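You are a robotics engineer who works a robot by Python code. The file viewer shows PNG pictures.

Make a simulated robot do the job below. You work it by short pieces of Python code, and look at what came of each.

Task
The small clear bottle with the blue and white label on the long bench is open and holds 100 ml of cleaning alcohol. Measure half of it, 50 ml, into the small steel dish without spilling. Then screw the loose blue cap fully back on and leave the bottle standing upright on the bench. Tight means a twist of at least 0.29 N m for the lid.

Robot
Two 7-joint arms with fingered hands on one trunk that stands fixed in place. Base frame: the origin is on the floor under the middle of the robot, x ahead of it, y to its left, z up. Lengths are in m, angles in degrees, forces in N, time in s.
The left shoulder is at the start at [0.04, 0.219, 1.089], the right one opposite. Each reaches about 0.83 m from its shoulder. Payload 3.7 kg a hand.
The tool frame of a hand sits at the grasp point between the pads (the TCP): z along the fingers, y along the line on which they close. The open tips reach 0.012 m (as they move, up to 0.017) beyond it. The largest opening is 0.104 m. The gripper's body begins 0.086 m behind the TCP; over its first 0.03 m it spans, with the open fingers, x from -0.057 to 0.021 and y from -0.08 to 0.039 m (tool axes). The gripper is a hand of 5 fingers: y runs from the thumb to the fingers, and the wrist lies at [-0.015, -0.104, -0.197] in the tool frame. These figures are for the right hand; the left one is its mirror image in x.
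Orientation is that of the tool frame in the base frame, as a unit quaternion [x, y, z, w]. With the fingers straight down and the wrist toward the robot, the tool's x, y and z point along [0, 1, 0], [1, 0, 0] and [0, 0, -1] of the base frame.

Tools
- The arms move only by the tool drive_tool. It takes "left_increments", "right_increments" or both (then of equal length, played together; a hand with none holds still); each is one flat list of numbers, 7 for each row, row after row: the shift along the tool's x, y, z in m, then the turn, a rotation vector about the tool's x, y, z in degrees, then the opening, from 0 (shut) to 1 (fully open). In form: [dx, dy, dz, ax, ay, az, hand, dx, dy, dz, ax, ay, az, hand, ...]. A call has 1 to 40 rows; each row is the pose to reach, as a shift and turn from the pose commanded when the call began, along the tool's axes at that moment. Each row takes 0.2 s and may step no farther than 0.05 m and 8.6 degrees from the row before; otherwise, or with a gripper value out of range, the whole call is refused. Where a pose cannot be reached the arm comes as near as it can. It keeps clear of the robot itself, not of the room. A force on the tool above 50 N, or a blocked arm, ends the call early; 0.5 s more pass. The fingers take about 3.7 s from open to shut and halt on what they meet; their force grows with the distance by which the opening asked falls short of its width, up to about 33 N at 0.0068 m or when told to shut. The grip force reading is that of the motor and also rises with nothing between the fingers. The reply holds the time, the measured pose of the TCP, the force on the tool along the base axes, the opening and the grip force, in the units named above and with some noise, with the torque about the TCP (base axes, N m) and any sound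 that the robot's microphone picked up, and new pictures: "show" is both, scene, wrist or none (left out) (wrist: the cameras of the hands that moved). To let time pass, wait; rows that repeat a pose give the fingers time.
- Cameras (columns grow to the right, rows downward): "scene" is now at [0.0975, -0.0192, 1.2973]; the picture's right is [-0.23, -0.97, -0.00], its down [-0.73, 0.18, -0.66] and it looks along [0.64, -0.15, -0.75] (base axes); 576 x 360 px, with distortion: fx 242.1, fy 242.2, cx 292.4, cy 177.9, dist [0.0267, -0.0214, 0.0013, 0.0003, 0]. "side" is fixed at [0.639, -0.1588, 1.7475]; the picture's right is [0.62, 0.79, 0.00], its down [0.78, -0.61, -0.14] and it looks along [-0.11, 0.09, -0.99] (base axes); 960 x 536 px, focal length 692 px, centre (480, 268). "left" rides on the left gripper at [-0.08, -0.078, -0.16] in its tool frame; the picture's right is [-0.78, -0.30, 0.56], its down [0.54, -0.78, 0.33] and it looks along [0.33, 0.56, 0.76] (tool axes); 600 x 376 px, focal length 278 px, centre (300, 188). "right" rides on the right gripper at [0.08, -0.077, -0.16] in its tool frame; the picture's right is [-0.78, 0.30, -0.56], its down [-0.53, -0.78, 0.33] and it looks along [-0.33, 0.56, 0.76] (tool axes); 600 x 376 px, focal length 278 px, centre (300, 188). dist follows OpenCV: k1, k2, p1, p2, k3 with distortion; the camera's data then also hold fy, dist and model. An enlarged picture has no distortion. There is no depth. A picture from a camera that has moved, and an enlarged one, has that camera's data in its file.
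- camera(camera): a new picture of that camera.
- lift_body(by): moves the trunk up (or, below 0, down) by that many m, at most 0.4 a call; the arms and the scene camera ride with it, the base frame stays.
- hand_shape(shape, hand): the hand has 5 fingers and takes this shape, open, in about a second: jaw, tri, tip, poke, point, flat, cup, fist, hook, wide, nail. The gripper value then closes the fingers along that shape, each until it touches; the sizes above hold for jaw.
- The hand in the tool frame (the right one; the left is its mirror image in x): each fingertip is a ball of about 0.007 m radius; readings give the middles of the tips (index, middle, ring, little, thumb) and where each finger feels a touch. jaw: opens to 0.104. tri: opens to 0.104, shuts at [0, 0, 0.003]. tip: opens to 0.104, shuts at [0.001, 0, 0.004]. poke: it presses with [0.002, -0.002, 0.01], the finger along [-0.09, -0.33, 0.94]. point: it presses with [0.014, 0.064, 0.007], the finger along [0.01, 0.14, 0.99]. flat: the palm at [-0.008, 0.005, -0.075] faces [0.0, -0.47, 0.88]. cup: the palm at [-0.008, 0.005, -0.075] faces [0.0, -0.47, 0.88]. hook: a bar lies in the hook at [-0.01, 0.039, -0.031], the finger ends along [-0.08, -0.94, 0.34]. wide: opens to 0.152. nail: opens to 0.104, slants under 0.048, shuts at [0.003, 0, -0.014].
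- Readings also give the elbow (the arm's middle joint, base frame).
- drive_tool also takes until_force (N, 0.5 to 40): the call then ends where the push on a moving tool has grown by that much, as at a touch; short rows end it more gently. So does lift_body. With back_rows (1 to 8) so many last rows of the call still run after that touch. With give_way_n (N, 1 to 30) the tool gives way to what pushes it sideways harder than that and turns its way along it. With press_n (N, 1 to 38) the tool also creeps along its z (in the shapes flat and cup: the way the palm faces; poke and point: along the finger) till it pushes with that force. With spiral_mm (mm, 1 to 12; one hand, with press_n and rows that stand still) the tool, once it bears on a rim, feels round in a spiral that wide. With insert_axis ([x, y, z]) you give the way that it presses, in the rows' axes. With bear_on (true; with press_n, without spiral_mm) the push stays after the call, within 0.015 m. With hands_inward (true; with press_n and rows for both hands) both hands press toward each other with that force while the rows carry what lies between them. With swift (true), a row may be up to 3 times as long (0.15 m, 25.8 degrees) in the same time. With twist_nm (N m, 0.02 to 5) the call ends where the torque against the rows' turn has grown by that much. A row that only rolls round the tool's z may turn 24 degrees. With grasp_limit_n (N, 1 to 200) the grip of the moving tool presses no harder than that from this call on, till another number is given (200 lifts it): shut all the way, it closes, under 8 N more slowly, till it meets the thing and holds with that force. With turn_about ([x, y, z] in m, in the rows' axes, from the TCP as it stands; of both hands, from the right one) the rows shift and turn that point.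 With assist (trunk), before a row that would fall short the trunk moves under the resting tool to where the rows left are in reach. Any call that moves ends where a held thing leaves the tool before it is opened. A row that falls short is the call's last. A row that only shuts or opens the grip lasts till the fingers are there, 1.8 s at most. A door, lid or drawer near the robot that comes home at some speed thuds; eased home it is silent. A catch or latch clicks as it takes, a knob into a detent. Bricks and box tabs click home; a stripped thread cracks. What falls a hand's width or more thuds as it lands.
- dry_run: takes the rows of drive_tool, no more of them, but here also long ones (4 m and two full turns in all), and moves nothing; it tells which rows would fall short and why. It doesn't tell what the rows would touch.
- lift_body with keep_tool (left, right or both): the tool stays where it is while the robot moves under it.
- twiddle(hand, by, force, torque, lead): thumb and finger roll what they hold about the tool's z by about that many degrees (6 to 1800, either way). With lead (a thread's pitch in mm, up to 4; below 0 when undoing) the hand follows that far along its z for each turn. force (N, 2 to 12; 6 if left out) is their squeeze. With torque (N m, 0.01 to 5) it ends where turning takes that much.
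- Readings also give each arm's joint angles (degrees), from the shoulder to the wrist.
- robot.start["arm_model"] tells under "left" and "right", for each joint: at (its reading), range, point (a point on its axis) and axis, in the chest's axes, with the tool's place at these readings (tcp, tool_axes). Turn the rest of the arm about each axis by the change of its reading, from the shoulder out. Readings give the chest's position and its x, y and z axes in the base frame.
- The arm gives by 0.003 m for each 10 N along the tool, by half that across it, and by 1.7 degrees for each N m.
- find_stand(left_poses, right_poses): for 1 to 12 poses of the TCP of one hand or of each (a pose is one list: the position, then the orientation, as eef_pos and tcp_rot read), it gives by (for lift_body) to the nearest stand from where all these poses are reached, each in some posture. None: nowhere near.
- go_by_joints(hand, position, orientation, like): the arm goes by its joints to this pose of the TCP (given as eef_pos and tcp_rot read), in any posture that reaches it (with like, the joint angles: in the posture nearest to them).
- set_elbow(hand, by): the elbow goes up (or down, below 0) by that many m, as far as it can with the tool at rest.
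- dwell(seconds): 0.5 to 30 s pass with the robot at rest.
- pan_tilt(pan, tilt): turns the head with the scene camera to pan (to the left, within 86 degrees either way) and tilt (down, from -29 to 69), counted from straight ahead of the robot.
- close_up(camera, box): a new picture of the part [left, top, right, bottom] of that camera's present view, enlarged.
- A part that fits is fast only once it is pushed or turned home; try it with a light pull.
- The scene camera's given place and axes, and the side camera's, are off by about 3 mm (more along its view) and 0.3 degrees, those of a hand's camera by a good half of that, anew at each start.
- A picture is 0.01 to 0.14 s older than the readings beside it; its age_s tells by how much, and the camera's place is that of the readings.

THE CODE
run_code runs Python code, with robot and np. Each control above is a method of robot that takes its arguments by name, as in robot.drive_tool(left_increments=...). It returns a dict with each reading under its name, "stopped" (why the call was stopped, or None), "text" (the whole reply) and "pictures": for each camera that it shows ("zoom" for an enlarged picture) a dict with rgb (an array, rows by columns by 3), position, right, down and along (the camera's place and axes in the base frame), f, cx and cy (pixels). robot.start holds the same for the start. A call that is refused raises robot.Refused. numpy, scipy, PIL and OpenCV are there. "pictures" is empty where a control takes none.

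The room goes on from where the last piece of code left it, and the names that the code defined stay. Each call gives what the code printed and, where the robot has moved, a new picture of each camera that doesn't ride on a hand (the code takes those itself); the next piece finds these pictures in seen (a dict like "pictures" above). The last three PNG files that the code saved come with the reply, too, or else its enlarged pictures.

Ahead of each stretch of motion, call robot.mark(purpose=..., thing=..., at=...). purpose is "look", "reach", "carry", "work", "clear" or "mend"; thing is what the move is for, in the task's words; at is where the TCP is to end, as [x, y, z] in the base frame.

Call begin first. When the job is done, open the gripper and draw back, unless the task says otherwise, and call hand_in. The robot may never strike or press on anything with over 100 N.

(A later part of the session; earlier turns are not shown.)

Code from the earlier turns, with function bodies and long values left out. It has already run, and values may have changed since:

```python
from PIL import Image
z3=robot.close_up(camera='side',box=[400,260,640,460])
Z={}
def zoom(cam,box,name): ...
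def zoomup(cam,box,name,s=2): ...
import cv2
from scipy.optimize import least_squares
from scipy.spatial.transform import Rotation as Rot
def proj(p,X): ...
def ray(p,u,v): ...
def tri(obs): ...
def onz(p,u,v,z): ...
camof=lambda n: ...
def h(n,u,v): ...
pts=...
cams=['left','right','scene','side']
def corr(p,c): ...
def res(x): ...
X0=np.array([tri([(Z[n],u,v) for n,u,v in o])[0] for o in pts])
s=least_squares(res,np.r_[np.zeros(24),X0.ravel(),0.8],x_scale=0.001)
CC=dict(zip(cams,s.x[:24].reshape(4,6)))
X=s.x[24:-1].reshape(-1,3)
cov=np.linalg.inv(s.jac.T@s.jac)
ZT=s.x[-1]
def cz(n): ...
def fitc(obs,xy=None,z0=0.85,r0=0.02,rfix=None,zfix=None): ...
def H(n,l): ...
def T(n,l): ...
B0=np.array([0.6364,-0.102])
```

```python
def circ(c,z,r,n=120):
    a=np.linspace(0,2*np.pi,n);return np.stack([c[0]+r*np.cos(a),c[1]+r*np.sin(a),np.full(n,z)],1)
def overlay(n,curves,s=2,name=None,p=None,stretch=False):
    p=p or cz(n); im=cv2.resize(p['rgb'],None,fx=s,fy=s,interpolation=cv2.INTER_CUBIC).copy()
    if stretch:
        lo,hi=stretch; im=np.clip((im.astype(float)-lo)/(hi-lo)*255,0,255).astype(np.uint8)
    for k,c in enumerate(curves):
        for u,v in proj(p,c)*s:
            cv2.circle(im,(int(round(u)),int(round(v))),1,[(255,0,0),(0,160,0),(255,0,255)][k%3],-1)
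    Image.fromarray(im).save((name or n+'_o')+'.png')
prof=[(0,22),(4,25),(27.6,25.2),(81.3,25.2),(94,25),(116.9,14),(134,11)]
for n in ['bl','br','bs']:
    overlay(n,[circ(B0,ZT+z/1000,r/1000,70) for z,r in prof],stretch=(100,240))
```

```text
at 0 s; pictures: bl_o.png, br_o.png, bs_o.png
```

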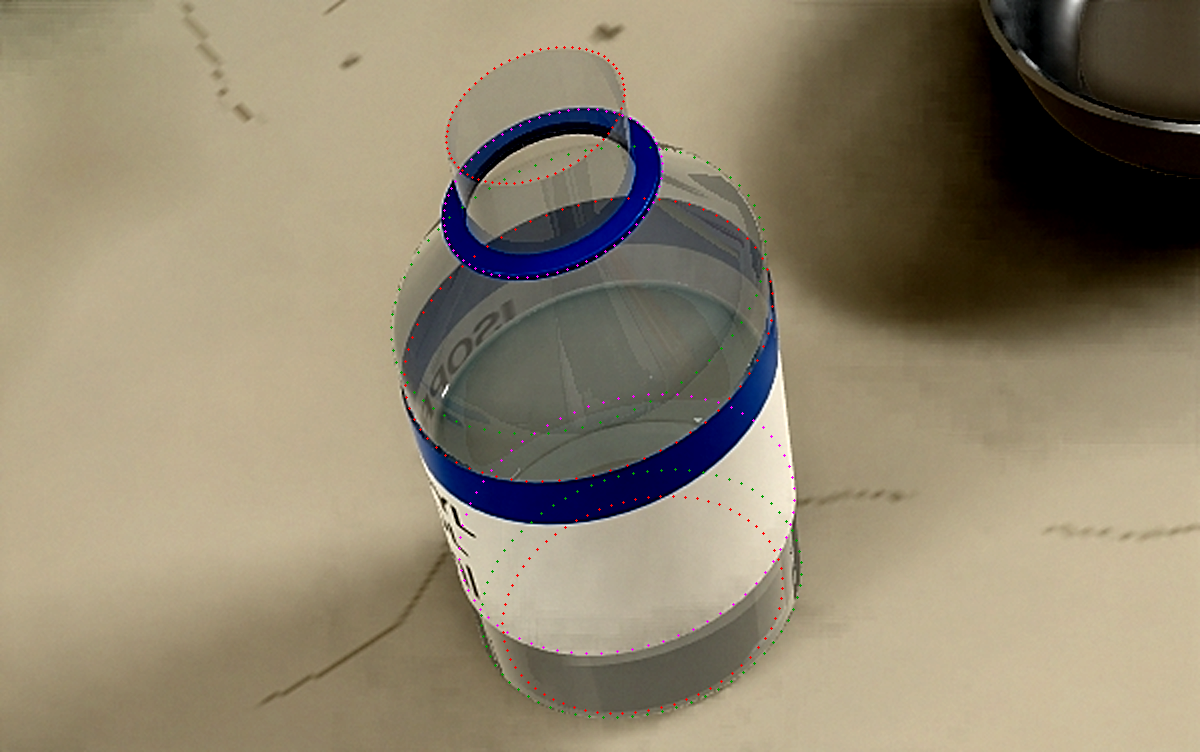

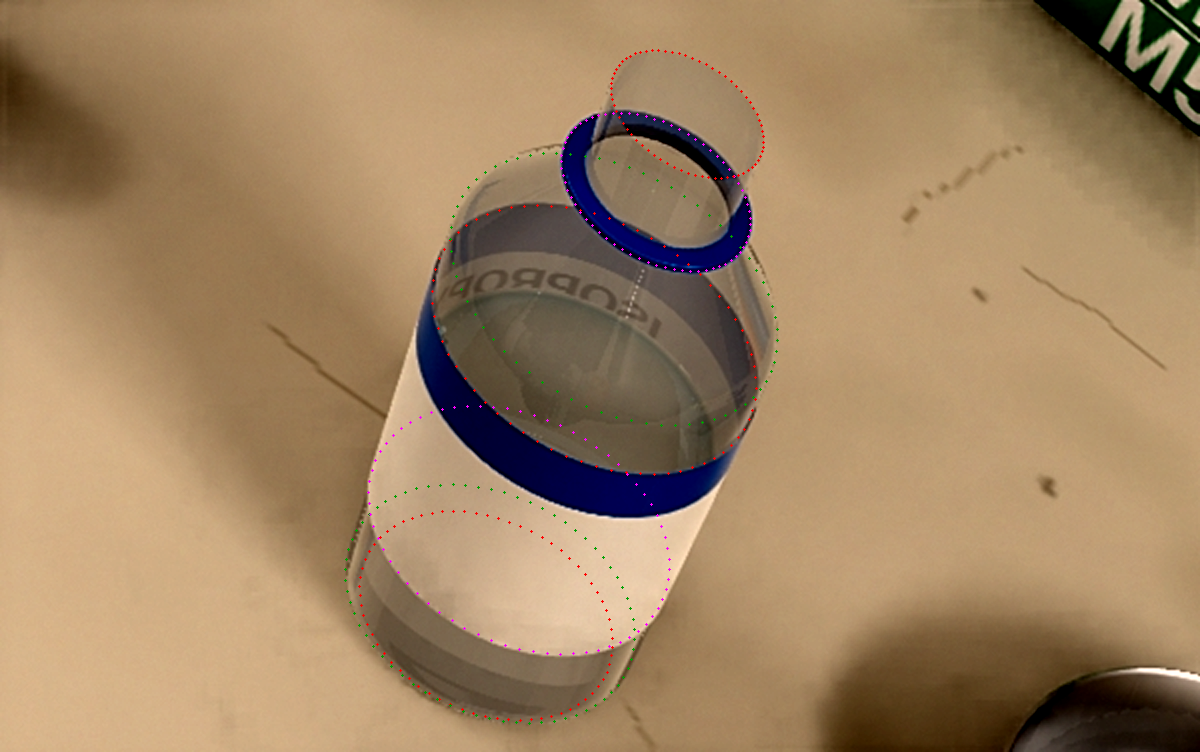

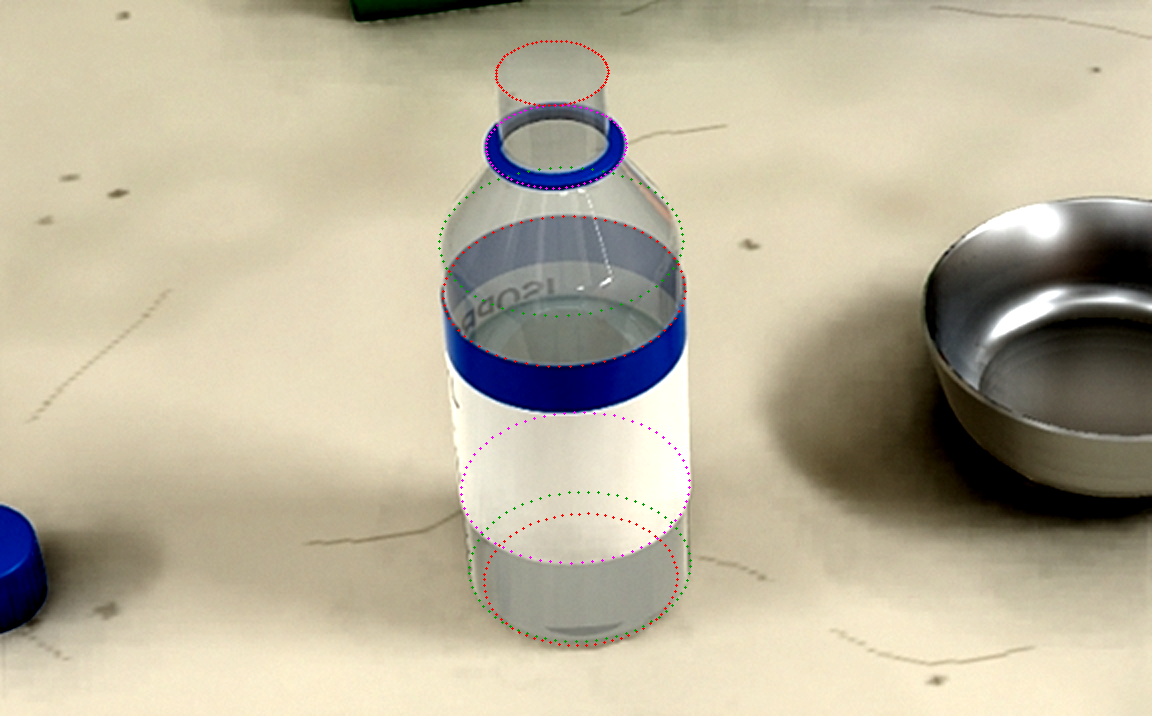

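```python
from scipy.spatial.transform import Slerp
from scipy.optimize import brentq
ps=corr(robot.start['pictures']['side'],CC['side'])
print('edge',onz(ps,140,533,ZT),onz(ps,480,266,ZT),onz(ps,815,3,ZT),'marker',onz(ps,296,489,ZT),'magn',onz(ps,403,510,ZT),'box',onz(ps,635,467,ZT+0.05))
# bottle model (mm)
def rin(z,R=23.5,rn=9.8,zs=92,zn=115): return np.interp(z,[0,zs,zn,134],[R,R,rn,rn])
def vol(theta,hh,z0=3,**k):
    # liquid below the plane at world height hh (mm) over the base centre
    z=np.linspace(z0,134,1500);r=rin(z,**k);t=np.radians(theta)
    d=np.clip((hh-z*np.cos(t))/max(np.sin(t),1e-6)/r,-1,1)
    A=r*r*(np.arccos(-d)+d*np.sqrt(1-d*d));return A.mean()*(134-z0)/1000
for th in [70,75,78,80,82,84,86,87,88,89,90]:
    t=np.radians(th);print(th,round(vol(th,134*np.cos(t)-9.8*np.sin(t)),1))
last=robot.start
def meas(hand,r=None):
    r=r or last
    return np.array(r[hand+'_eef_pos']),Rot.from_quat(r[hand+'_tcp_rot'])
CMD={hd:meas(hd) for hd in ['left','right']}
def rows(hand,poses,base=None):
    p0,R0=base or CMD[hand];out=[]
    for p,R,g in poses:
        out+=list(R0.inv().apply(np.array(p)-p0))+list(np.degrees((R0.inv()*R).as_rotvec()))+[g]
    return [float(x) for x in out]
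def sideR(psi):
    a=np.radians(psi);z=np.array([np.cos(a),np.sin(a),0]);x=np.array([0,0,1.]);return Rot.from_matrix(np.stack([x,np.cross(z,x),z],1))
def ss(t): return t*t*(3-2*t)
def bez(P,t):
    P=[np.array(p,float) for p in P]
    while len(P)>1: P=[a+(b-a)*t for a,b in zip(P,P[1:])]
    return P[0]
def slerp(R0,R1,t): return R0*Rot.from_rotvec((R0.inv()*R1).as_rotvec()*t)
Rg=sideR(30);zg=Rg.apply([0,0,1])
Pg=np.array([B0[0],B0[1],ZT+0.073])+0.001*zg
Ppre=Pg-0.075*zg+[0,0,0.004]
p0,R0=CMD['right'];N=20
path1=[(bez([p0,p0+[0.03,0.02,-0.10],Ppre-0.08*zg+[0,0,0.01],Ppre],ss(i/N)),slerp(R0,Rg,ss(i/N)),1-0.22*min(1,i/N*1.3)) for i in range(1,N+1)]
print(np.degrees((R0.inv()*Rg).magnitude()))
DC=np.array([0.662,-0.2348])
def tiltR(th,phi=-10,base=None):
    a=np.radians(phi);return Rot.from_rotvec(-np.radians(th)*np.array([np.cos(a),np.sin(a),0]))*(base or Rg)
print(tiltR(90).as_matrix().round(2))
u=np.array([np.cos(np.radians(80)),np.sin(np.radians(80)),0])
Ppour=np.r_[DC,ZT+0.068]-u*0.071
r=robot.dry_run(right_increments=rows('right',path1+[(Pg,Rg,0.78),(Pg+[0,0,0.06],Rg,0.4),(Ppour+[0,0,0.05],tiltR(45),0.4),(Ppour,tiltR(75),0.4),(Ppour,tiltR(95),0.4)]));print(r['text'])
```

```text
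edge [ 0.53574892 -0.65092265  0.79675322] [ 0.53306398 -0.07900861  0.79675322] [0.53021324 0.54634765 0.79675322] marker [ 0.61737582 -0.45611188  0.79675322] magn [ 0.72657073 -0.36054154  0.79675322] box [ 0.86132348 -0.08765441  0.84675322]
70 154.5
75 136.8
78 119.9
80 107.1
82 93.7
84 80.2
86 66.7
87 60.1
88 53.6
89 47.2
90 41.0
104.41483595226816
[[ 0.17  0.63  0.75]
 [ 0.98 -0.11 -0.13]
 [ 0.    0.77 -0.64]]
right hand would fall short: row 11, 12, 13, 14, 15, 16, 17, 18, 19, 20, 21, 22, 23, 24, 25 (row 11: joint 1, 5 at its end (1 is at the shoulder); short by 0.024 m and 7.0 degrees; another posture of the arm reaches the last pose; with assist the robot looks for a place from which the rows are in reach)
right fingertips at the last pose, as now bent (base frame): [[0.689, -0.302, 0.908], [0.687, -0.319, 0.909], [0.681, -0.335, 0.913], [0.663, -0.346, 0.925], [0.611, -0.302, 0.82]]
at 0 s; pictures: scene, side
```

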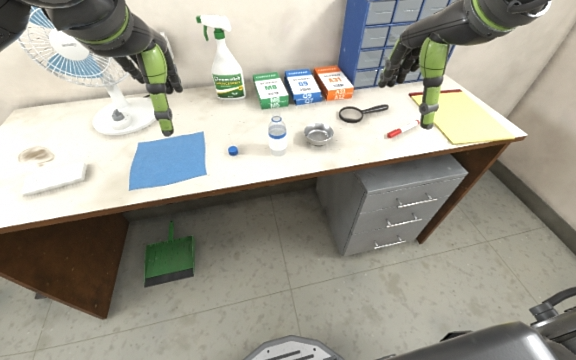

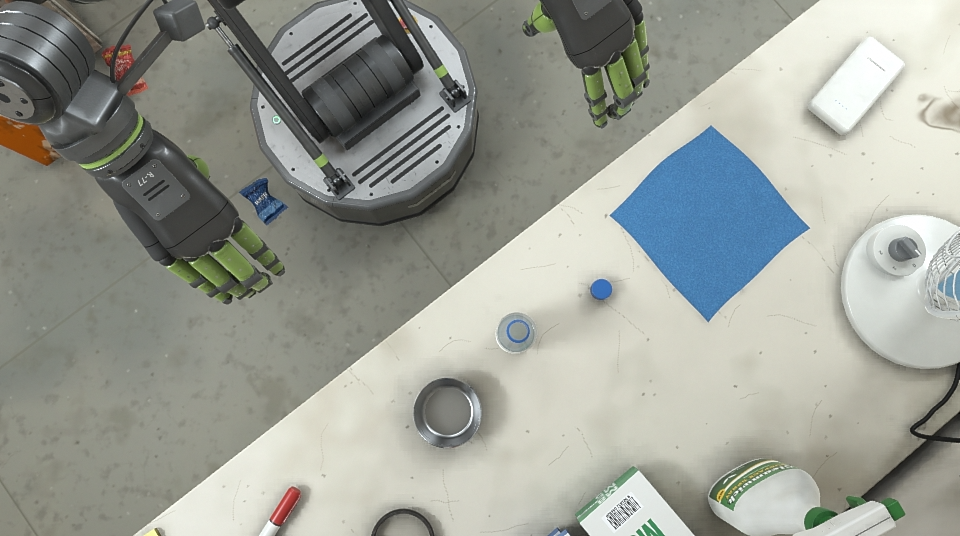

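```python
AM=robot.start['arm_model']
def fk(hand,q,chest=None,full=False):
    m=AM[hand];R=np.eye(3);t=np.zeros(3);P=[];A=[]
    for i in range(7):
        a=np.array(m['axis'][i]);a/=np.linalg.norm(a);p=np.array(m['point'][i])
        P.append(R@p+t);A.append(R@a)
        Ri=cv2.Rodrigues(a*np.radians(q[i]-m['at'][i]))[0]
        t=R@(p-Ri@p)+t;R=R@Ri
    c=np.array(chest if chest is not None else last['chest position'])
    p=R@np.array(m['tcp'])+t+c;Rt=R@np.array(m['tool_axes']).T
    if full: return p,Rt,np.array(P)+c,np.array(A)
    return p,Rt
def ik(hand,p,R,q0,chest=None,it=60,center=0.0):
    lim=np.array(AM[hand]['range']);q=np.array(q0,float);Rm=R.as_matrix()
    for k in range(it):
        pp,Rt,P,A=fk(hand,q,chest,True)
        e=np.r_[p-pp,0.3*Rot.from_matrix(Rm@Rt.T).as_rotvec()]
        J=np.vstack([np.cross(A,pp-P).T,0.3*A.T])
        Ji=J.T@np.linalg.inv(J@J.T+1e-4*np.eye(6))
        dq=np.degrees(Ji@e)
        if center and k<5:
            x=(q-lim.mean(1))/(np.ptp(lim,axis=1)/2);dq+=(np.eye(7)-Ji@J)@(-center*x**3)
        dq*=min(1,15/max(np.abs(dq).max(),1e-9));q=np.clip(q+dq,lim[:,0]+1,lim[:,1]-1)
        if np.linalg.norm(e)<1e-4 and k>=5: break
    return q,np.linalg.norm(e)
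print(fk('right',last['right_joint angles']))
rng=np.random.default_rng(0);lim=np.array(AM['right']['range'])
sols=[]
for k in range(120):
    q,e=ik('right',Pg,Rg,rng.uniform(lim[:,0],lim[:,1]))
    if e<1e-3: sols.append(q)
sols.sort(key=lambda q:(np.sign(q[5]),q[1]))
for q in sols[::2]: print(q.round(0),fk('right',q,full=True)[2][3].round(2))
```

```text
(array([ 0.38688359, -0.26331201,  1.09678712]), array([[-0.00144183,  0.99999544,  0.00322684],
       [ 0.99999813,  0.00144706, -0.0015709 ],
       [-0.00157412,  0.00322448, -0.99999484]]))
[ 13. -18.  -2.  91. -47. -17. 119.] [ 0.13 -0.12  0.8 ]
[ 19.   6. -28.  91. -56. -38. 155.] [ 0.16 -0.24  0.8 ]
[  93.   12. -145.   91.   -2.  -86. -126.] [ 0.35 -0.27  1.09]
[  89.   17. -137.   91.   -8.  -86. -132.] [ 0.35 -0.3   1.07]
[ 30.  20. -49.  91. -49. -54. 171.] [ 0.2  -0.31  0.83]
[ 30.  20. -49.  91. -49. -54. 171.] [ 0.2  -0.31  0.83]
[ 30.  20. -49.  91. -49. -54. 171.] [ 0.2  -0.31  0.83]
[ 30.  20. -49.  91. -49. -54. 171.] [ 0.2  -0.31  0.83]
[ 30.  20. -49.  91. -49. -54. 171.] [ 0.2  -0.31  0.83]
[  82.   23. -125.   91.  -15.  -84. -142.] [ 0.34 -0.33  1.04]
[  76.   26. -116.   91.  -21.  -81. -149.] [ 0.32 -0.34  1.01]
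[  50.   29.  -79.   91.  -38.  -69. -171.] [ 0.26 -0.36  0.91]
[  65.   29. -100.   91.  -29.  -77. -159.] [ 0.3  -0.36  0.96]
[ 13. -13.  -7.  91. 128.  21. -51.] [ 0.13 -0.15  0.79]
[ 13. -11.  -9.  91. 126.  22. -47.] [ 0.13 -0.16  0.79]
[ 15.  -4. -16.  91. 124.  29. -37.] [ 0.14 -0.19  0.79]
[ 29.  19. -47.  91. 130.  52. -10.] [ 0.2  -0.31  0.83]
[ 34.  23. -56.  91. 133.  58.  -5.] [ 0.22 -0.33  0.85]
[  71.   28. -108.   91.  155.   79.   26.] [ 0.31 -0.35  0.99]
[ 62.  29. -97.  91. 149.  76.  19.] [ 0.29 -0.36  0.96]
at 0 s; pictures: none, as the robot has not moved
```

```python
def track(hand,q,keys,n=8,center=3,pr=True):
    for (pa,Ra),(pb,Rb) in zip(keys,keys[1:]):
        em=0
        for i in range(1,n+1):
            q,e=ik(hand,pa+(pb-pa)*i/n,slerp(Ra,Rb,i/n),q,center=center);em=max(em,e)
        if pr: print(q.round(0),round(em,4),fk(hand,q,full=True)[2][3].round(2),fk(hand,q,full=True)[2][5].round(2))
    return q
keys=[(Ppre,Rg),(Ppre,Rg),(Pg,Rg),(Pg+[0,0,0.06],Rg),(Ppour+[0,0,0.05],tiltR(45)),(Ppour,tiltR(75)),(Ppour,tiltR(95))]
for q0 in [[19,6,-28,91,124,38,-25],[19,6,-28,91,-56,-38,155],[60,29,-95,91,-32,-75,-162]]:
    print(q0);track('right',np.array(q0,float),keys)
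```

```text
[19, 6, -28, 91, 124, 38, -25]
[ 10.  17. -30. 108. 129.  45. -24.] 0.0 [ 0.11 -0.3   0.79] [ 0.35 -0.15  0.86]
[ 21.  10. -33.  91. 126.  43. -20.] 0.0 [ 0.17 -0.27  0.8 ] [ 0.41 -0.11  0.85]
[ 26.  12. -34.  99. 137.  50. -31.] 0.0 [ 0.19 -0.27  0.82] [ 0.41 -0.11  0.91]
[ 33.  50. -40.  99. 158.  41. -56.] 0.0 [ 0.17 -0.45  0.92] [ 0.43 -0.31  0.94]
[ 40.  51. -54.  96. 151.  46. -73.] 0.0 [ 0.19 -0.45  0.93] [ 0.43 -0.29  0.91]
[ 44.  50. -60.  97. 153.  50. -92.] 0.0 [ 0.2  -0.45  0.94] [ 0.43 -0.28  0.91]
[19, 6, -28, 91, -56, -38, 155]
[  3.   1. -15. 108. -47. -30. 135.] 0.0 [ 0.08 -0.22  0.77] [ 0.35 -0.15  0.86]
[ 13. -13.  -7.  91. -53. -21. 130.] 0.0 [ 0.13 -0.15  0.79] [ 0.41 -0.11  0.85]
[ 17.  -9. -12.  99. -41. -33. 121.] 0.0 [ 0.15 -0.17  0.8 ] [ 0.41 -0.11  0.91]
[ 21.  32. -13.  99. -12. -34.  90.] 0.0 [ 0.16 -0.38  0.84] [ 0.43 -0.31  0.94]
[ 21.  32. -19.  96. -23. -35.  72.] 0.0 [ 0.16 -0.38  0.84] [ 0.43 -0.29  0.91]
[ 25.  34. -26.  97. -26. -40.  58.] 0.0 [ 0.17 -0.39  0.86] [ 0.43 -0.28  0.91]
[60, 29, -95, 91, -32, -75, -162]
[  60.   40.  -98.  108.  -34.  -82. -162.] 0.0 [ 0.26 -0.41  0.96] [ 0.35 -0.15  0.86]
[  64.   29.  -99.   91.  -29.  -76. -159.] 0.0 [ 0.3  -0.36  0.96] [ 0.41 -0.11  0.85]
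[  74.   31. -102.   99.  -21.  -79. -162.] 0.0 [ 0.31 -0.37  1.01] [ 0.41 -0.11  0.91]
[ 108.   46. -146.   99.  -20.  -62. -171.] 0.025 [ 0.26 -0.44  1.14] [ 0.43 -0.3   0.94]
[ 113.   36. -146.  101.  -17.  -67. -171.] 0.2312 [ 0.29 -0.4   1.18] [ 0.45 -0.25  0.98]
[ 131.   36. -146.  115.  -19.  -63. -171.] 0.4395 [ 0.25 -0.4   1.25] [ 0.4  -0.21  1.08]
at 0 s; pictures: none, as the robot has not moved
```

```python
qs=np.array(last['right_joint angles'])
Ppre=Pg-0.085*zg+[0,0,0.035]
for q0 in [[10,17,-30,108,129,45,-24],[3,5,-15,108,-47,-30,135]]:
    qe,e=ik('right',Ppre,Rg,q0);print(qe.round(0),e)
    for t in np.linspace(0,1,11):
        p,R,P,A=fk('right',qs+(qe-qs)*t,full=True);print(round(t,1),p.round(3),'z',R[:,2].round(2),'x',R[:,0].round(2),'wr',P[5].round(2))
```

```text
[ 11.  19. -30. 114. 135.  49. -30.] 8.947670395825584e-12
0.0 [ 0.387 -0.263  1.097] z [ 0. -0. -1.] x [-0.  1. -0.] wr [ 0.28 -0.28  1.29]
0.1 [ 0.347 -0.219  1.077] z [-0.24  0.55 -0.8 ] x [0.27 0.83 0.49] wr [ 0.29 -0.33  1.26]
0.2 [ 0.321 -0.182  1.105] z [-0.34  0.9  -0.28] x [0.59 0.44 0.67] wr [ 0.3  -0.37  1.22]
0.3 [ 0.316 -0.175  1.159] z [-0.27  0.91  0.33] x [0.87 0.08 0.49] wr [ 0.31 -0.4   1.17]
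0.4 [ 0.334 -0.207  1.208] z [-0.04  0.61  0.79] x [ 1.   -0.02  0.07] wr [ 0.32 -0.41  1.11]
0.5 [ 0.373 -0.264  1.226] z [0.27 0.18 0.94] x [ 0.93  0.2  -0.31] wr [ 0.33 -0.4   1.06]
0.6 [ 0.424 -0.32   1.199] z [ 0.6  -0.16  0.78] x [ 0.69  0.6  -0.41] wr [ 0.34 -0.38  1.  ]
0.7 [ 0.479 -0.347  1.132] z [ 0.86 -0.26  0.45] x [ 0.35  0.92 -0.14] wr [ 0.34 -0.34  0.95]
0.8 [ 0.527 -0.327  1.044] z [ 0.99 -0.1   0.12] x [0.05 0.94 0.35] wr [ 0.35 -0.29  0.92]
0.9 [ 0.558 -0.256  0.961] z [ 0.98  0.2  -0.04] x [-0.09  0.58  0.81] wr [ 0.35 -0.22  0.9 ]
1.0 [ 0.564 -0.144  0.905] z [ 0.87  0.5  -0.  ] x [-0. -0.  1.] wr [ 0.34 -0.15  0.89]
[  5.   5. -17. 114. -41. -37. 132.] 1.0100402738485124e-10
0.0 [ 0.387 -0.263  1.097] z [ 0. -0. -1.] x [-0.  1. -0.] wr [ 0.28 -0.28  1.29]
0.1 [ 0.411 -0.237  1.1  ] z [ 0.08  0.59 -0.8 ] x [0.33 0.74 0.58] wr [ 0.29 -0.33  1.26]
0.2 [ 0.439 -0.23   1.119] z [ 0.24  0.92 -0.3 ] x [0.58 0.12 0.81] wr [ 0.3  -0.38  1.22]
0.3 [ 0.469 -0.25   1.135] z [0.46 0.86 0.24] x [ 0.69 -0.51  0.51] wr [ 0.31 -0.4   1.17]
0.4 [ 0.498 -0.283  1.129] z [0.68 0.48 0.55] x [ 0.65 -0.75 -0.14] wr [ 0.32 -0.41  1.11]
0.5 [ 0.522 -0.312  1.095] z [0.85 0.05 0.52] x [ 0.48 -0.45 -0.75] wr [ 0.33 -0.41  1.05]
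0.6 [ 0.54  -0.32   1.043] z [ 0.96 -0.21  0.21] x [ 0.25  0.2  -0.95] wr [ 0.33 -0.38  0.99]
0.7 [ 0.553 -0.3    0.989] z [ 0.98 -0.16 -0.14] x [ 0.05  0.8  -0.6 ] wr [ 0.34 -0.34  0.94]
0.8 [ 0.56  -0.258  0.945] z [ 0.94  0.1  -0.32] x [-0.08  0.99  0.1 ] wr [ 0.34 -0.29  0.91]
0.9 [ 0.564 -0.203  0.918] z [ 0.89  0.38 -0.24] x [-0.08  0.66  0.75] wr [ 0.34 -0.22  0.89]
1.0 [ 0.564 -0.144  0.905] z [ 0.87  0.5  -0.  ] x [-0. -0.  1.] wr [ 0.34 -0.15  0.89]
at 0 s; pictures: none, as the robot has not moved
```

```python
def show(r,hands=('left','right')):
    global last
    last=r
    print('t',r['time'],'stopped',r['stopped'])
    for hd in hands:
        print(hd,r[hd+'_eef_pos'],r[hd+'_tcp_rot'],'F',r[hd+'_wrist_force'],'T',r[hd+'_wrist_torque'],'w',r[hd+'_grip_width'],'gf',r[hd+'_gripper_force'],'q',r[hd+'_joint angles'])
    ex=[k for k in r if k not in robot.start and k!='pictures']
    for k in ex: print(' ',k,r[k])
Ppre=Pg-0.085*zg+[0,0,0.04]
qe,e=ik('right',Ppre,Rg,[10,17,-30,108,129,45,-24])
robot.mark(purpose='reach',thing='small clear bottle',at=[float(x) for x in Pg])
r=robot.go_by_joints(hand='right',position=[float(x) for x in Ppre],orientation=[float(x) for x in Rg.as_quat()],like=[float(x) for x in qe])
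print(r['text']);last=r
CMD['right']=(Ppre,Rg)
p=robot.camera(camera='right')['pictures']['right'];Image.fromarray(p['rgb']).save('right.png')
print(proj(p,[[*B0,ZT],[*B0,ZT+0.134]]))
```

```text
time: 5.5
left_eef_pos: [0.4638, 0.0884, 1.0876]
left_tcp_rot: [0.706, 0.708, 0.0, 0.0]
left_wrist_force: [-1.0, 0.8, 0.2]
left_wrist_torque: [-0.01, 0.02, 0.02]
left_grip_width: 0.1037
left_gripper_force: 0.1
left_shape: jaw
left_fingertips: [[-0.0061, 0.0578, 0.0037], [0.0113, 0.0589, 0.0043], [0.0276, 0.0599, -0.0004], [0.0433, 0.0565, -0.0192], [0.0001, -0.0586, 0.002]]
left_joint angles: [104.7, 31.2, -68.9, 108.1, 74.3, -104.1, 71.5]
left_elbow: [0.3114, 0.3686, 1.1671]
right_eef_pos: [0.5629, -0.1444, 0.909]
right_tcp_rot: [0.684, 0.182, 0.682, -0.185]
right_wrist_force: [0.1, 0.1, -0.4]
right_wrist_torque: [0.0, 0.0, 0.0]
right_grip_width: 0.1037
right_gripper_force: 0.1
right_shape: jaw
right_fingertips: [[0.0055, 0.058, 0.0037], [-0.011, 0.0596, 0.0034], [-0.028, 0.0597, 0.0002], [-0.043, 0.0566, -0.019], [0.0005, -0.0588, 0.0022]]
right_joint angles: [88.7, 34.6, -129.3, 115.1, -18.0, -93.7, -144.6]
right_elbow: [0.3114, -0.3855, 1.07]
trunk travel left (down, up): [-0.326, 0.145]
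chest position: [0.0029, -0.0014, 1.0875]
chest axes: [[1.0, 0.0, -0.0021], [0.0, 1.0, 0.0002], [0.0021, -0.0002, 1.0]]
head pan, tilt: [-13.5, 48.7]
[[334.79480569 304.52006778]
 [224.81679196 246.29115899]]
at 6 s; pictures: scene, side, right.png
```

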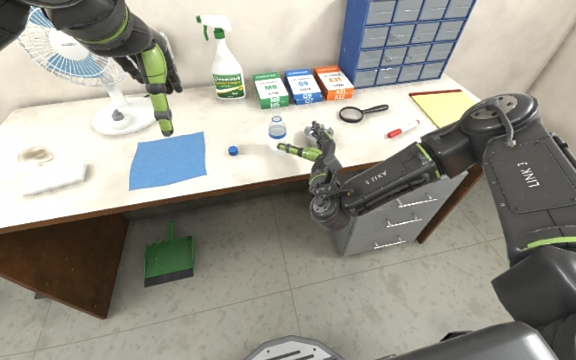

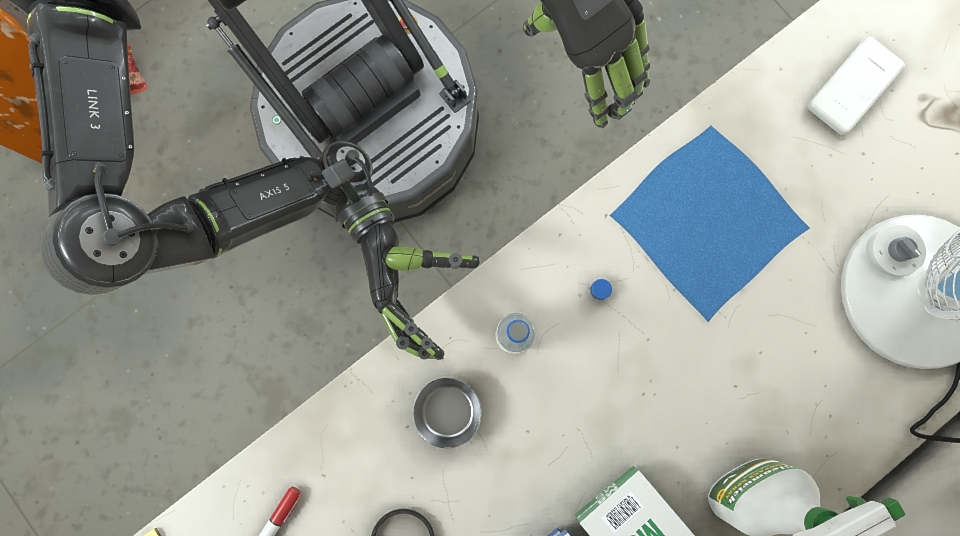

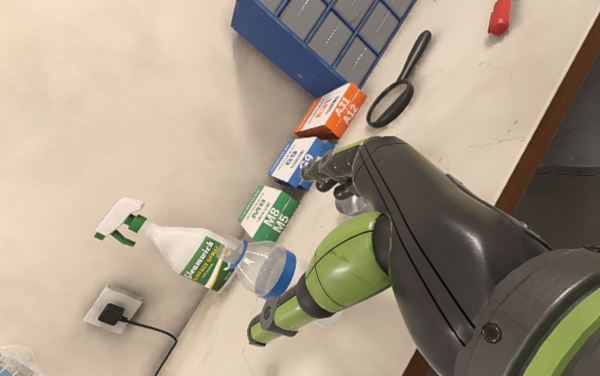

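```python
HG=0.070   # grasp height on the bottle
Pg=np.array([B0[0],B0[1],ZT+HG])+0.001*zg
def pourR(th,phi,psi):  # top tips to the right of the axis with yaw phi
    a=np.radians(phi);return Rot.from_rotvec(np.radians(th)*np.array([np.cos(a),np.sin(a),0]))*sideR(psi)
for phi,psi in [(40,30),(30,30),(20,10),(45,20),(10,0)]:
    u=np.array([np.sin(np.radians(phi)),-np.cos(np.radians(phi)),0])
    Pp=np.r_[DC,ZT+0.072]-u*0.078
    keys=[(Ppre,Rg),(Pg,Rg),(Pg+[0,0,0.04],Rg),(Pp+[0,0,0.03],pourR(45,phi,psi)),(Pp,pourR(75,phi,psi)),(Pp,pourR(100,phi,psi))]
    print(phi,psi);track('right',np.array(last['right_joint angles']),keys)
    r=robot.dry_run(right_increments=rows('right',[(p,R,0.48) for p,R in keys[1:]]));print(r['text'])
```

```text
40 30
[  75.   26. -115.   92.  -22.  -81. -149.] 0.0 [ 0.32 -0.34  1.  ] [ 0.41 -0.11  0.85]
[  77.   29. -110.   97.  -20.  -81. -156.] 0.0 [ 0.32 -0.36  1.02] [ 0.41 -0.11  0.89]
[  84.   50. -103.  111.   18.  -57. -148.] 0.0 [ 0.26 -0.45  1.06] [ 0.41 -0.21  0.99]
[  88.   52. -105.  102.   54.  -37. -155.] 0.0 [ 0.25 -0.46  1.08] [ 0.44 -0.25  1.  ]
[  71.   53.  -78.   92.   91.  -45. -171.] 0.0648 [ 0.24 -0.46  1.02] [ 0.48 -0.29  1.01]
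right hand would fall short: row 5 (row 5: joint 7 at its end (1 is at the shoulder); short by 0.0 m and 9.0 degrees; another posture of the arm reaches the last pose; with assist the robot looks for a place from which the rows are in reach)
right fingertips at the last pose, as now bent (base frame): [[0.604, -0.177, 0.811], [0.593, -0.163, 0.813], [0.58, -0.153, 0.816], [0.557, -0.154, 0.824], [0.628, -0.175, 0.926]]
30 30
[  75.   26. -115.   92.  -22.  -81. -149.] 0.0 [ 0.32 -0.34  1.  ] [ 0.41 -0.11  0.85]
[  77.   29. -110.   97.  -20.  -81. -156.] 0.0 [ 0.32 -0.36  1.02] [ 0.41 -0.11  0.89]
[  78.   47. -100.  108.    8.  -59. -139.] 0.0 [ 0.27 -0.44  1.04] [ 0.41 -0.19  0.96]
[  79.   50.  -98.  104.   28.  -39. -132.] 0.0 [ 0.25 -0.45  1.04] [ 0.43 -0.23  0.97]
[  85.   52. -105.   98.   61.  -20. -140.] 0.0001 [ 0.25 -0.46  1.07] [ 0.45 -0.27  0.97]
every row is in reach
right fingertips at the last pose, as now bent (base frame): [[0.624, -0.162, 0.811], [0.616, -0.147, 0.813], [0.604, -0.134, 0.816], [0.58, -0.131, 0.82], [0.63, -0.175, 0.927]]
20 10
[  75.   26. -115.   92.  -22.  -81. -149.] 0.0 [ 0.32 -0.34  1.  ] [ 0.41 -0.11  0.85]
[  77.   29. -110.   97.  -20.  -81. -156.] 0.0 [ 0.32 -0.36  1.02] [ 0.41 -0.11  0.89]
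[  78.   34.  -94.  102.   19.  -82. -141.] 0.0 [ 0.31 -0.38  1.03] [ 0.43 -0.12  0.99]
[  78.   41.  -91.  100.   38.  -61. -133.] 0.0 [ 0.29 -0.41  1.04] [ 0.45 -0.17  1.  ]
[  77.   47.  -86.   96.   62.  -44. -138.] 0.0 [ 0.27 -0.44  1.04] [ 0.47 -0.23  1.01]
every row is in reach
right fingertips at the last pose, as now bent (base frame): [[0.627, -0.16, 0.811], [0.622, -0.144, 0.813], [0.613, -0.13, 0.816], [0.591, -0.123, 0.824], [0.65, -0.167, 0.926]]
45 20
[  75.   26. -115.   92.  -22.  -81. -149.] 0.0 [ 0.32 -0.34  1.  ] [ 0.41 -0.11  0.85]
[  77.   29. -110.   97.  -20.  -81. -156.] 0.0 [ 0.32 -0.36  1.02] [ 0.41 -0.11  0.89]
[  88.   45. -102.  110.   31.  -70. -156.] 0.0 [ 0.28 -0.43  1.08] [ 0.42 -0.18  1.01]
[  89.   48.  -98.   98.   69.  -55. -171.] 0.0 [ 0.27 -0.44  1.08] [ 0.47 -0.23  1.04]
[  71.   45.  -67.   82.   90.  -71. -171.] 0.1026 [ 0.27 -0.43  1.02] [ 0.52 -0.29  1.05]
right hand would fall short: row 5 (row 5: joint 7 at its end (1 is at the shoulder); short by 0.0 m and 21.0 degrees; another posture of the arm reaches the last pose; with assist the robot looks for a place from which the rows are in reach)
right fingertips at the last pose, as now bent (base frame): [[0.589, -0.193, 0.815], [0.577, -0.18, 0.816], [0.563, -0.171, 0.821], [0.542, -0.174, 0.833], [0.632, -0.167, 0.921]]
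10 0
[  75.   26. -115.   92.  -22.  -81. -149.] 0.0 [ 0.32 -0.34  1.  ] [ 0.41 -0.11  0.85]
[  77.   29. -110.   97.  -20.  -81. -156.] 0.0 [ 0.32 -0.36  1.02] [ 0.41 -0.11  0.89]
[  76.   27.  -91.   93.   19.  -91. -138.] 0.0 [ 0.33 -0.34  1.02] [ 0.46 -0.08  0.99]
[  76.   35.  -87.   95.   35.  -70. -126.] 0.0 [ 0.31 -0.38  1.02] [ 0.47 -0.14  1.  ]
[  74.   42.  -82.   95.   50.  -52. -124.] 0.0 [ 0.28 -0.42  1.02] [ 0.48 -0.2   1.01]
every row is in reach
right fingertips at the last pose, as now bent (base frame): [[0.641, -0.155, 0.811], [0.639, -0.138, 0.813], [0.632, -0.123, 0.816], [0.611, -0.112, 0.824], [0.662, -0.166, 0.926]]
at 6 s; pictures: scene, side
```

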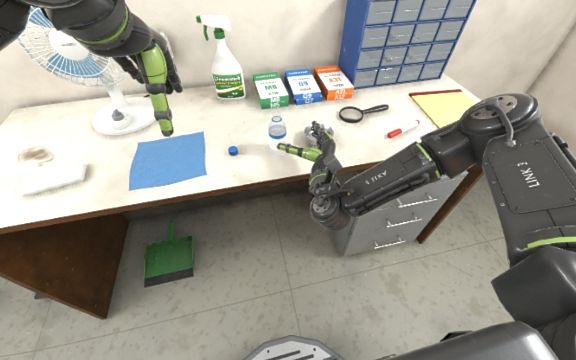

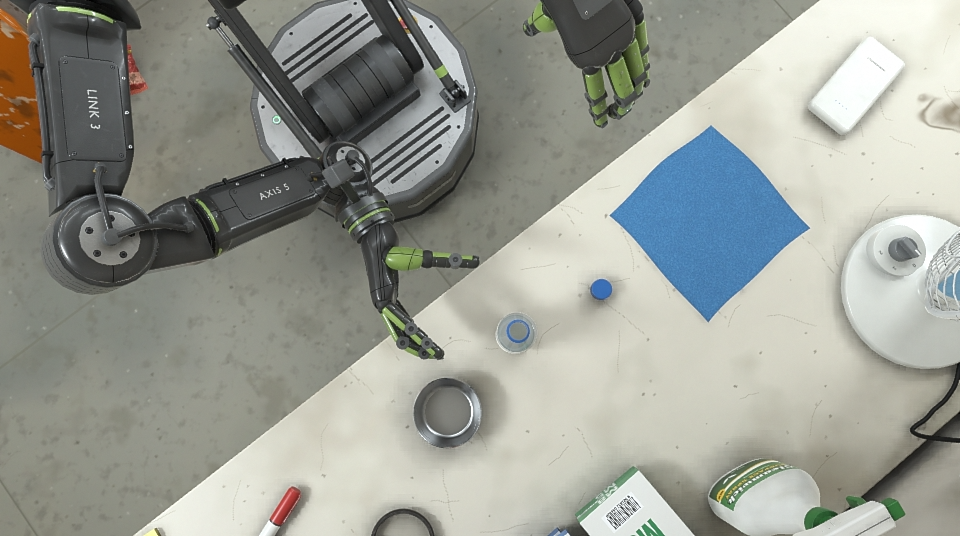

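```python
zoom('right',[205,225,355,330],'b2r')
overlay('b2r',[circ(B0,ZT+z/1000,r/1000,70) for z,r in prof]+[circ(B0,ZT+0.062,0.0235,70)])
zoom('side',[330,220,570,400],'h2t')
p,R=meas('right')
overlay('h2t',[circ(q[:2],q[2],0.007,20) for q in p+R.apply(last['right_fingertips'])],s=1)
```

```text
b2r (376, 600, 3) 994.4 371.6 -132.5
h2t (536, 960, 3) 2061.6 569.3 142.9
at 6 s; pictures: b2r_o.png, h2t.png, h2t_o.png
```

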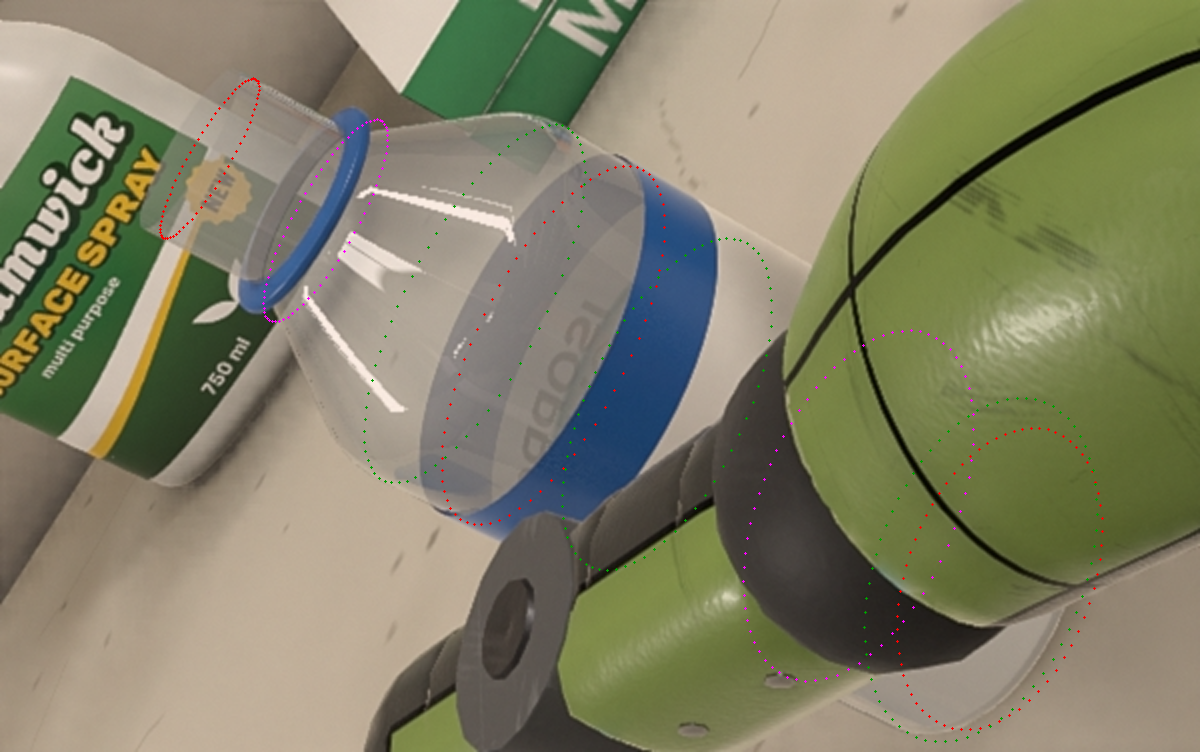

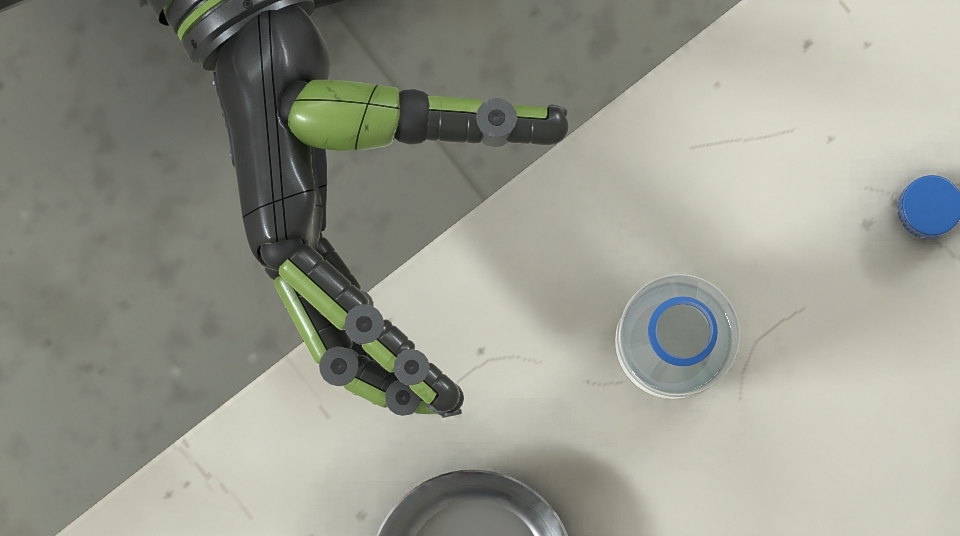

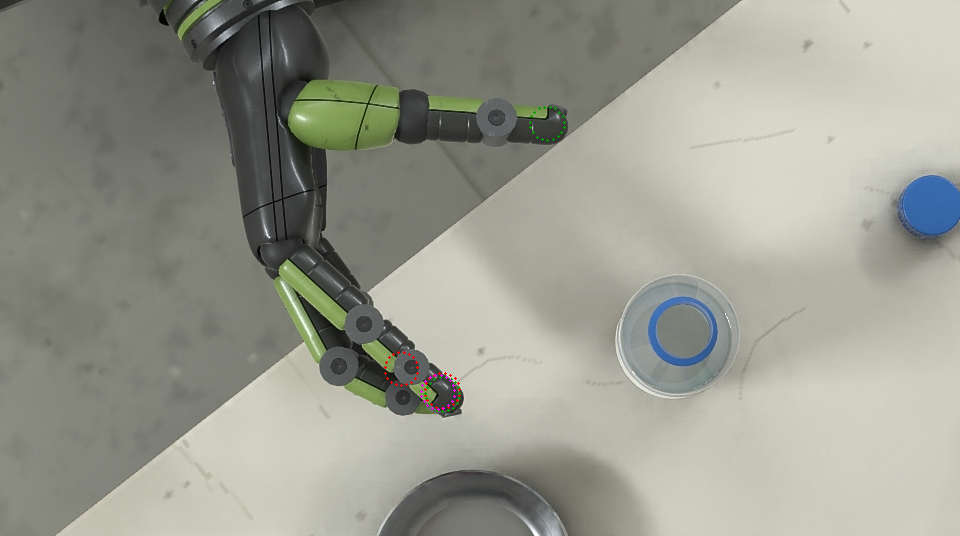

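```python
pts[6].append(h('b2r',304,211))
s=least_squares(res,s.x,x_scale=0.001)
CC=dict(zip(cams,s.x[:24].reshape(4,6)));X=s.x[24:-1].reshape(-1,3);ZT=s.x[-1];sBA=s
print(np.round(X,4),s.x[-1],s.cost)
for c in cams: print(c,np.round(CC[c][:3]*1000,1),np.round(np.degrees(CC[c][3:]),2))
B0=X[6,:2];CAP=X[7,:2]
print('mouth');fitc(H('bl',[(565,49),(500,66),(447,135),(612,65),(500,185),(570,163)])+H('br',[(655,52),(720,74),(762,135),(612,85)])+H('bs',[(550,38),(498,72),(606,70)])+H('b2r',[(232,68),(142,222)]),B0,0.93,0.011)
print('label top');fitc(H('bl',[(550,483),(450,458),(700,430),(760,362),(610,198),(440,285)])+H('br',[(640,475),(500,420),(440,330),(720,458),(540,203)])+H('bs',[(560,366),(470,340),(660,337),(560,215)]),B0,0.88,0.025)
print('label bottom');fitc(H('bl',[(590,656),(500,634),(720,614)])+H('br',[(560,657),(440,618),(380,540)])+H('bs',[(570,564),(490,543),(660,536)]),B0,0.82,0.025,rfix=0.0254)
print('liquid');fitc(H('bl',[(620,283),(500,315),(440,385),(720,300)])+H('br',[(520,292),(620,318),(700,395)])+H('bs',[(565,296),(490,314),(650,320)]),B0,0.85,0.025,rfix=0.0235)
print('dish rim');D=fitc(H('dl',[(760,48),(196,420),(1043,230),(480,603),(400,149),(800,523)])+H('dr',[(555,123),(876,440),(690,624),(365,310),(450,505),(780,230)])+H('ds',[(580,197),(393,310),(783,325),(600,440)])+T('dt',[(269,270),(683,270),(476,57),(476,478)]),None,0.83,0.045)
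DC=D[2:4]
prof=[(0,21),(4,25),(27.6,25.3),(81,25.3),(92,25),(116.3,14),(133.4,10.8)]
overlay('b2r',[circ(B0,ZT+z/1000,r/1000,70) for z,r in prof]+[circ(B0,ZT+0.062,0.0235,70)],stretch=(60,200))
overlay('bt',[circ(B0,ZT+0.062,0.0235,40)],stretch=(120,230))
```

```text
[[ 0.7524  0.0375  0.8004]
 [ 0.6485  0.0033  0.8004]
 [ 0.6075  0.0149  0.8004]
 [ 0.7467 -0.1674  0.8004]
 [ 0.6428 -0.2901  0.8004]
 [ 0.6097 -0.2604  0.8004]
 [ 0.6349 -0.1023  0.9166]
 [ 0.66    0.0295  0.8156]] 0.8004107678203799 8.652602335986181
left [-0.1 -0.5 -0.3] [ 0.    0.17 -0.  ]
right [ 0.9 -0.6 -1.8] [ 0.1  -0.09  0.07]
scene [-0.7 -0.1  1.1] [ 0.03 -0.07 -0.25]
side [-2.5 -0.2  0.6] [-0.13 -0.08 -0.  ]
mouth
  z-ZT 133.3 r 10.77 [] rms 0.37
label top
  z-ZT 80.8 r 25.42 [] rms 0.29
label bottom
  z-ZT 27.1 r 25.00 [] rms 0.40
liquid
  z-ZT 97.9 r 25.00 [] rms 9.47
dish rim
  z-ZT 31.7 r 44.91 [ 0.6604 -0.2345] rms 0.23
at 6 s; pictures: b2r_o.png, bt_o.png
```

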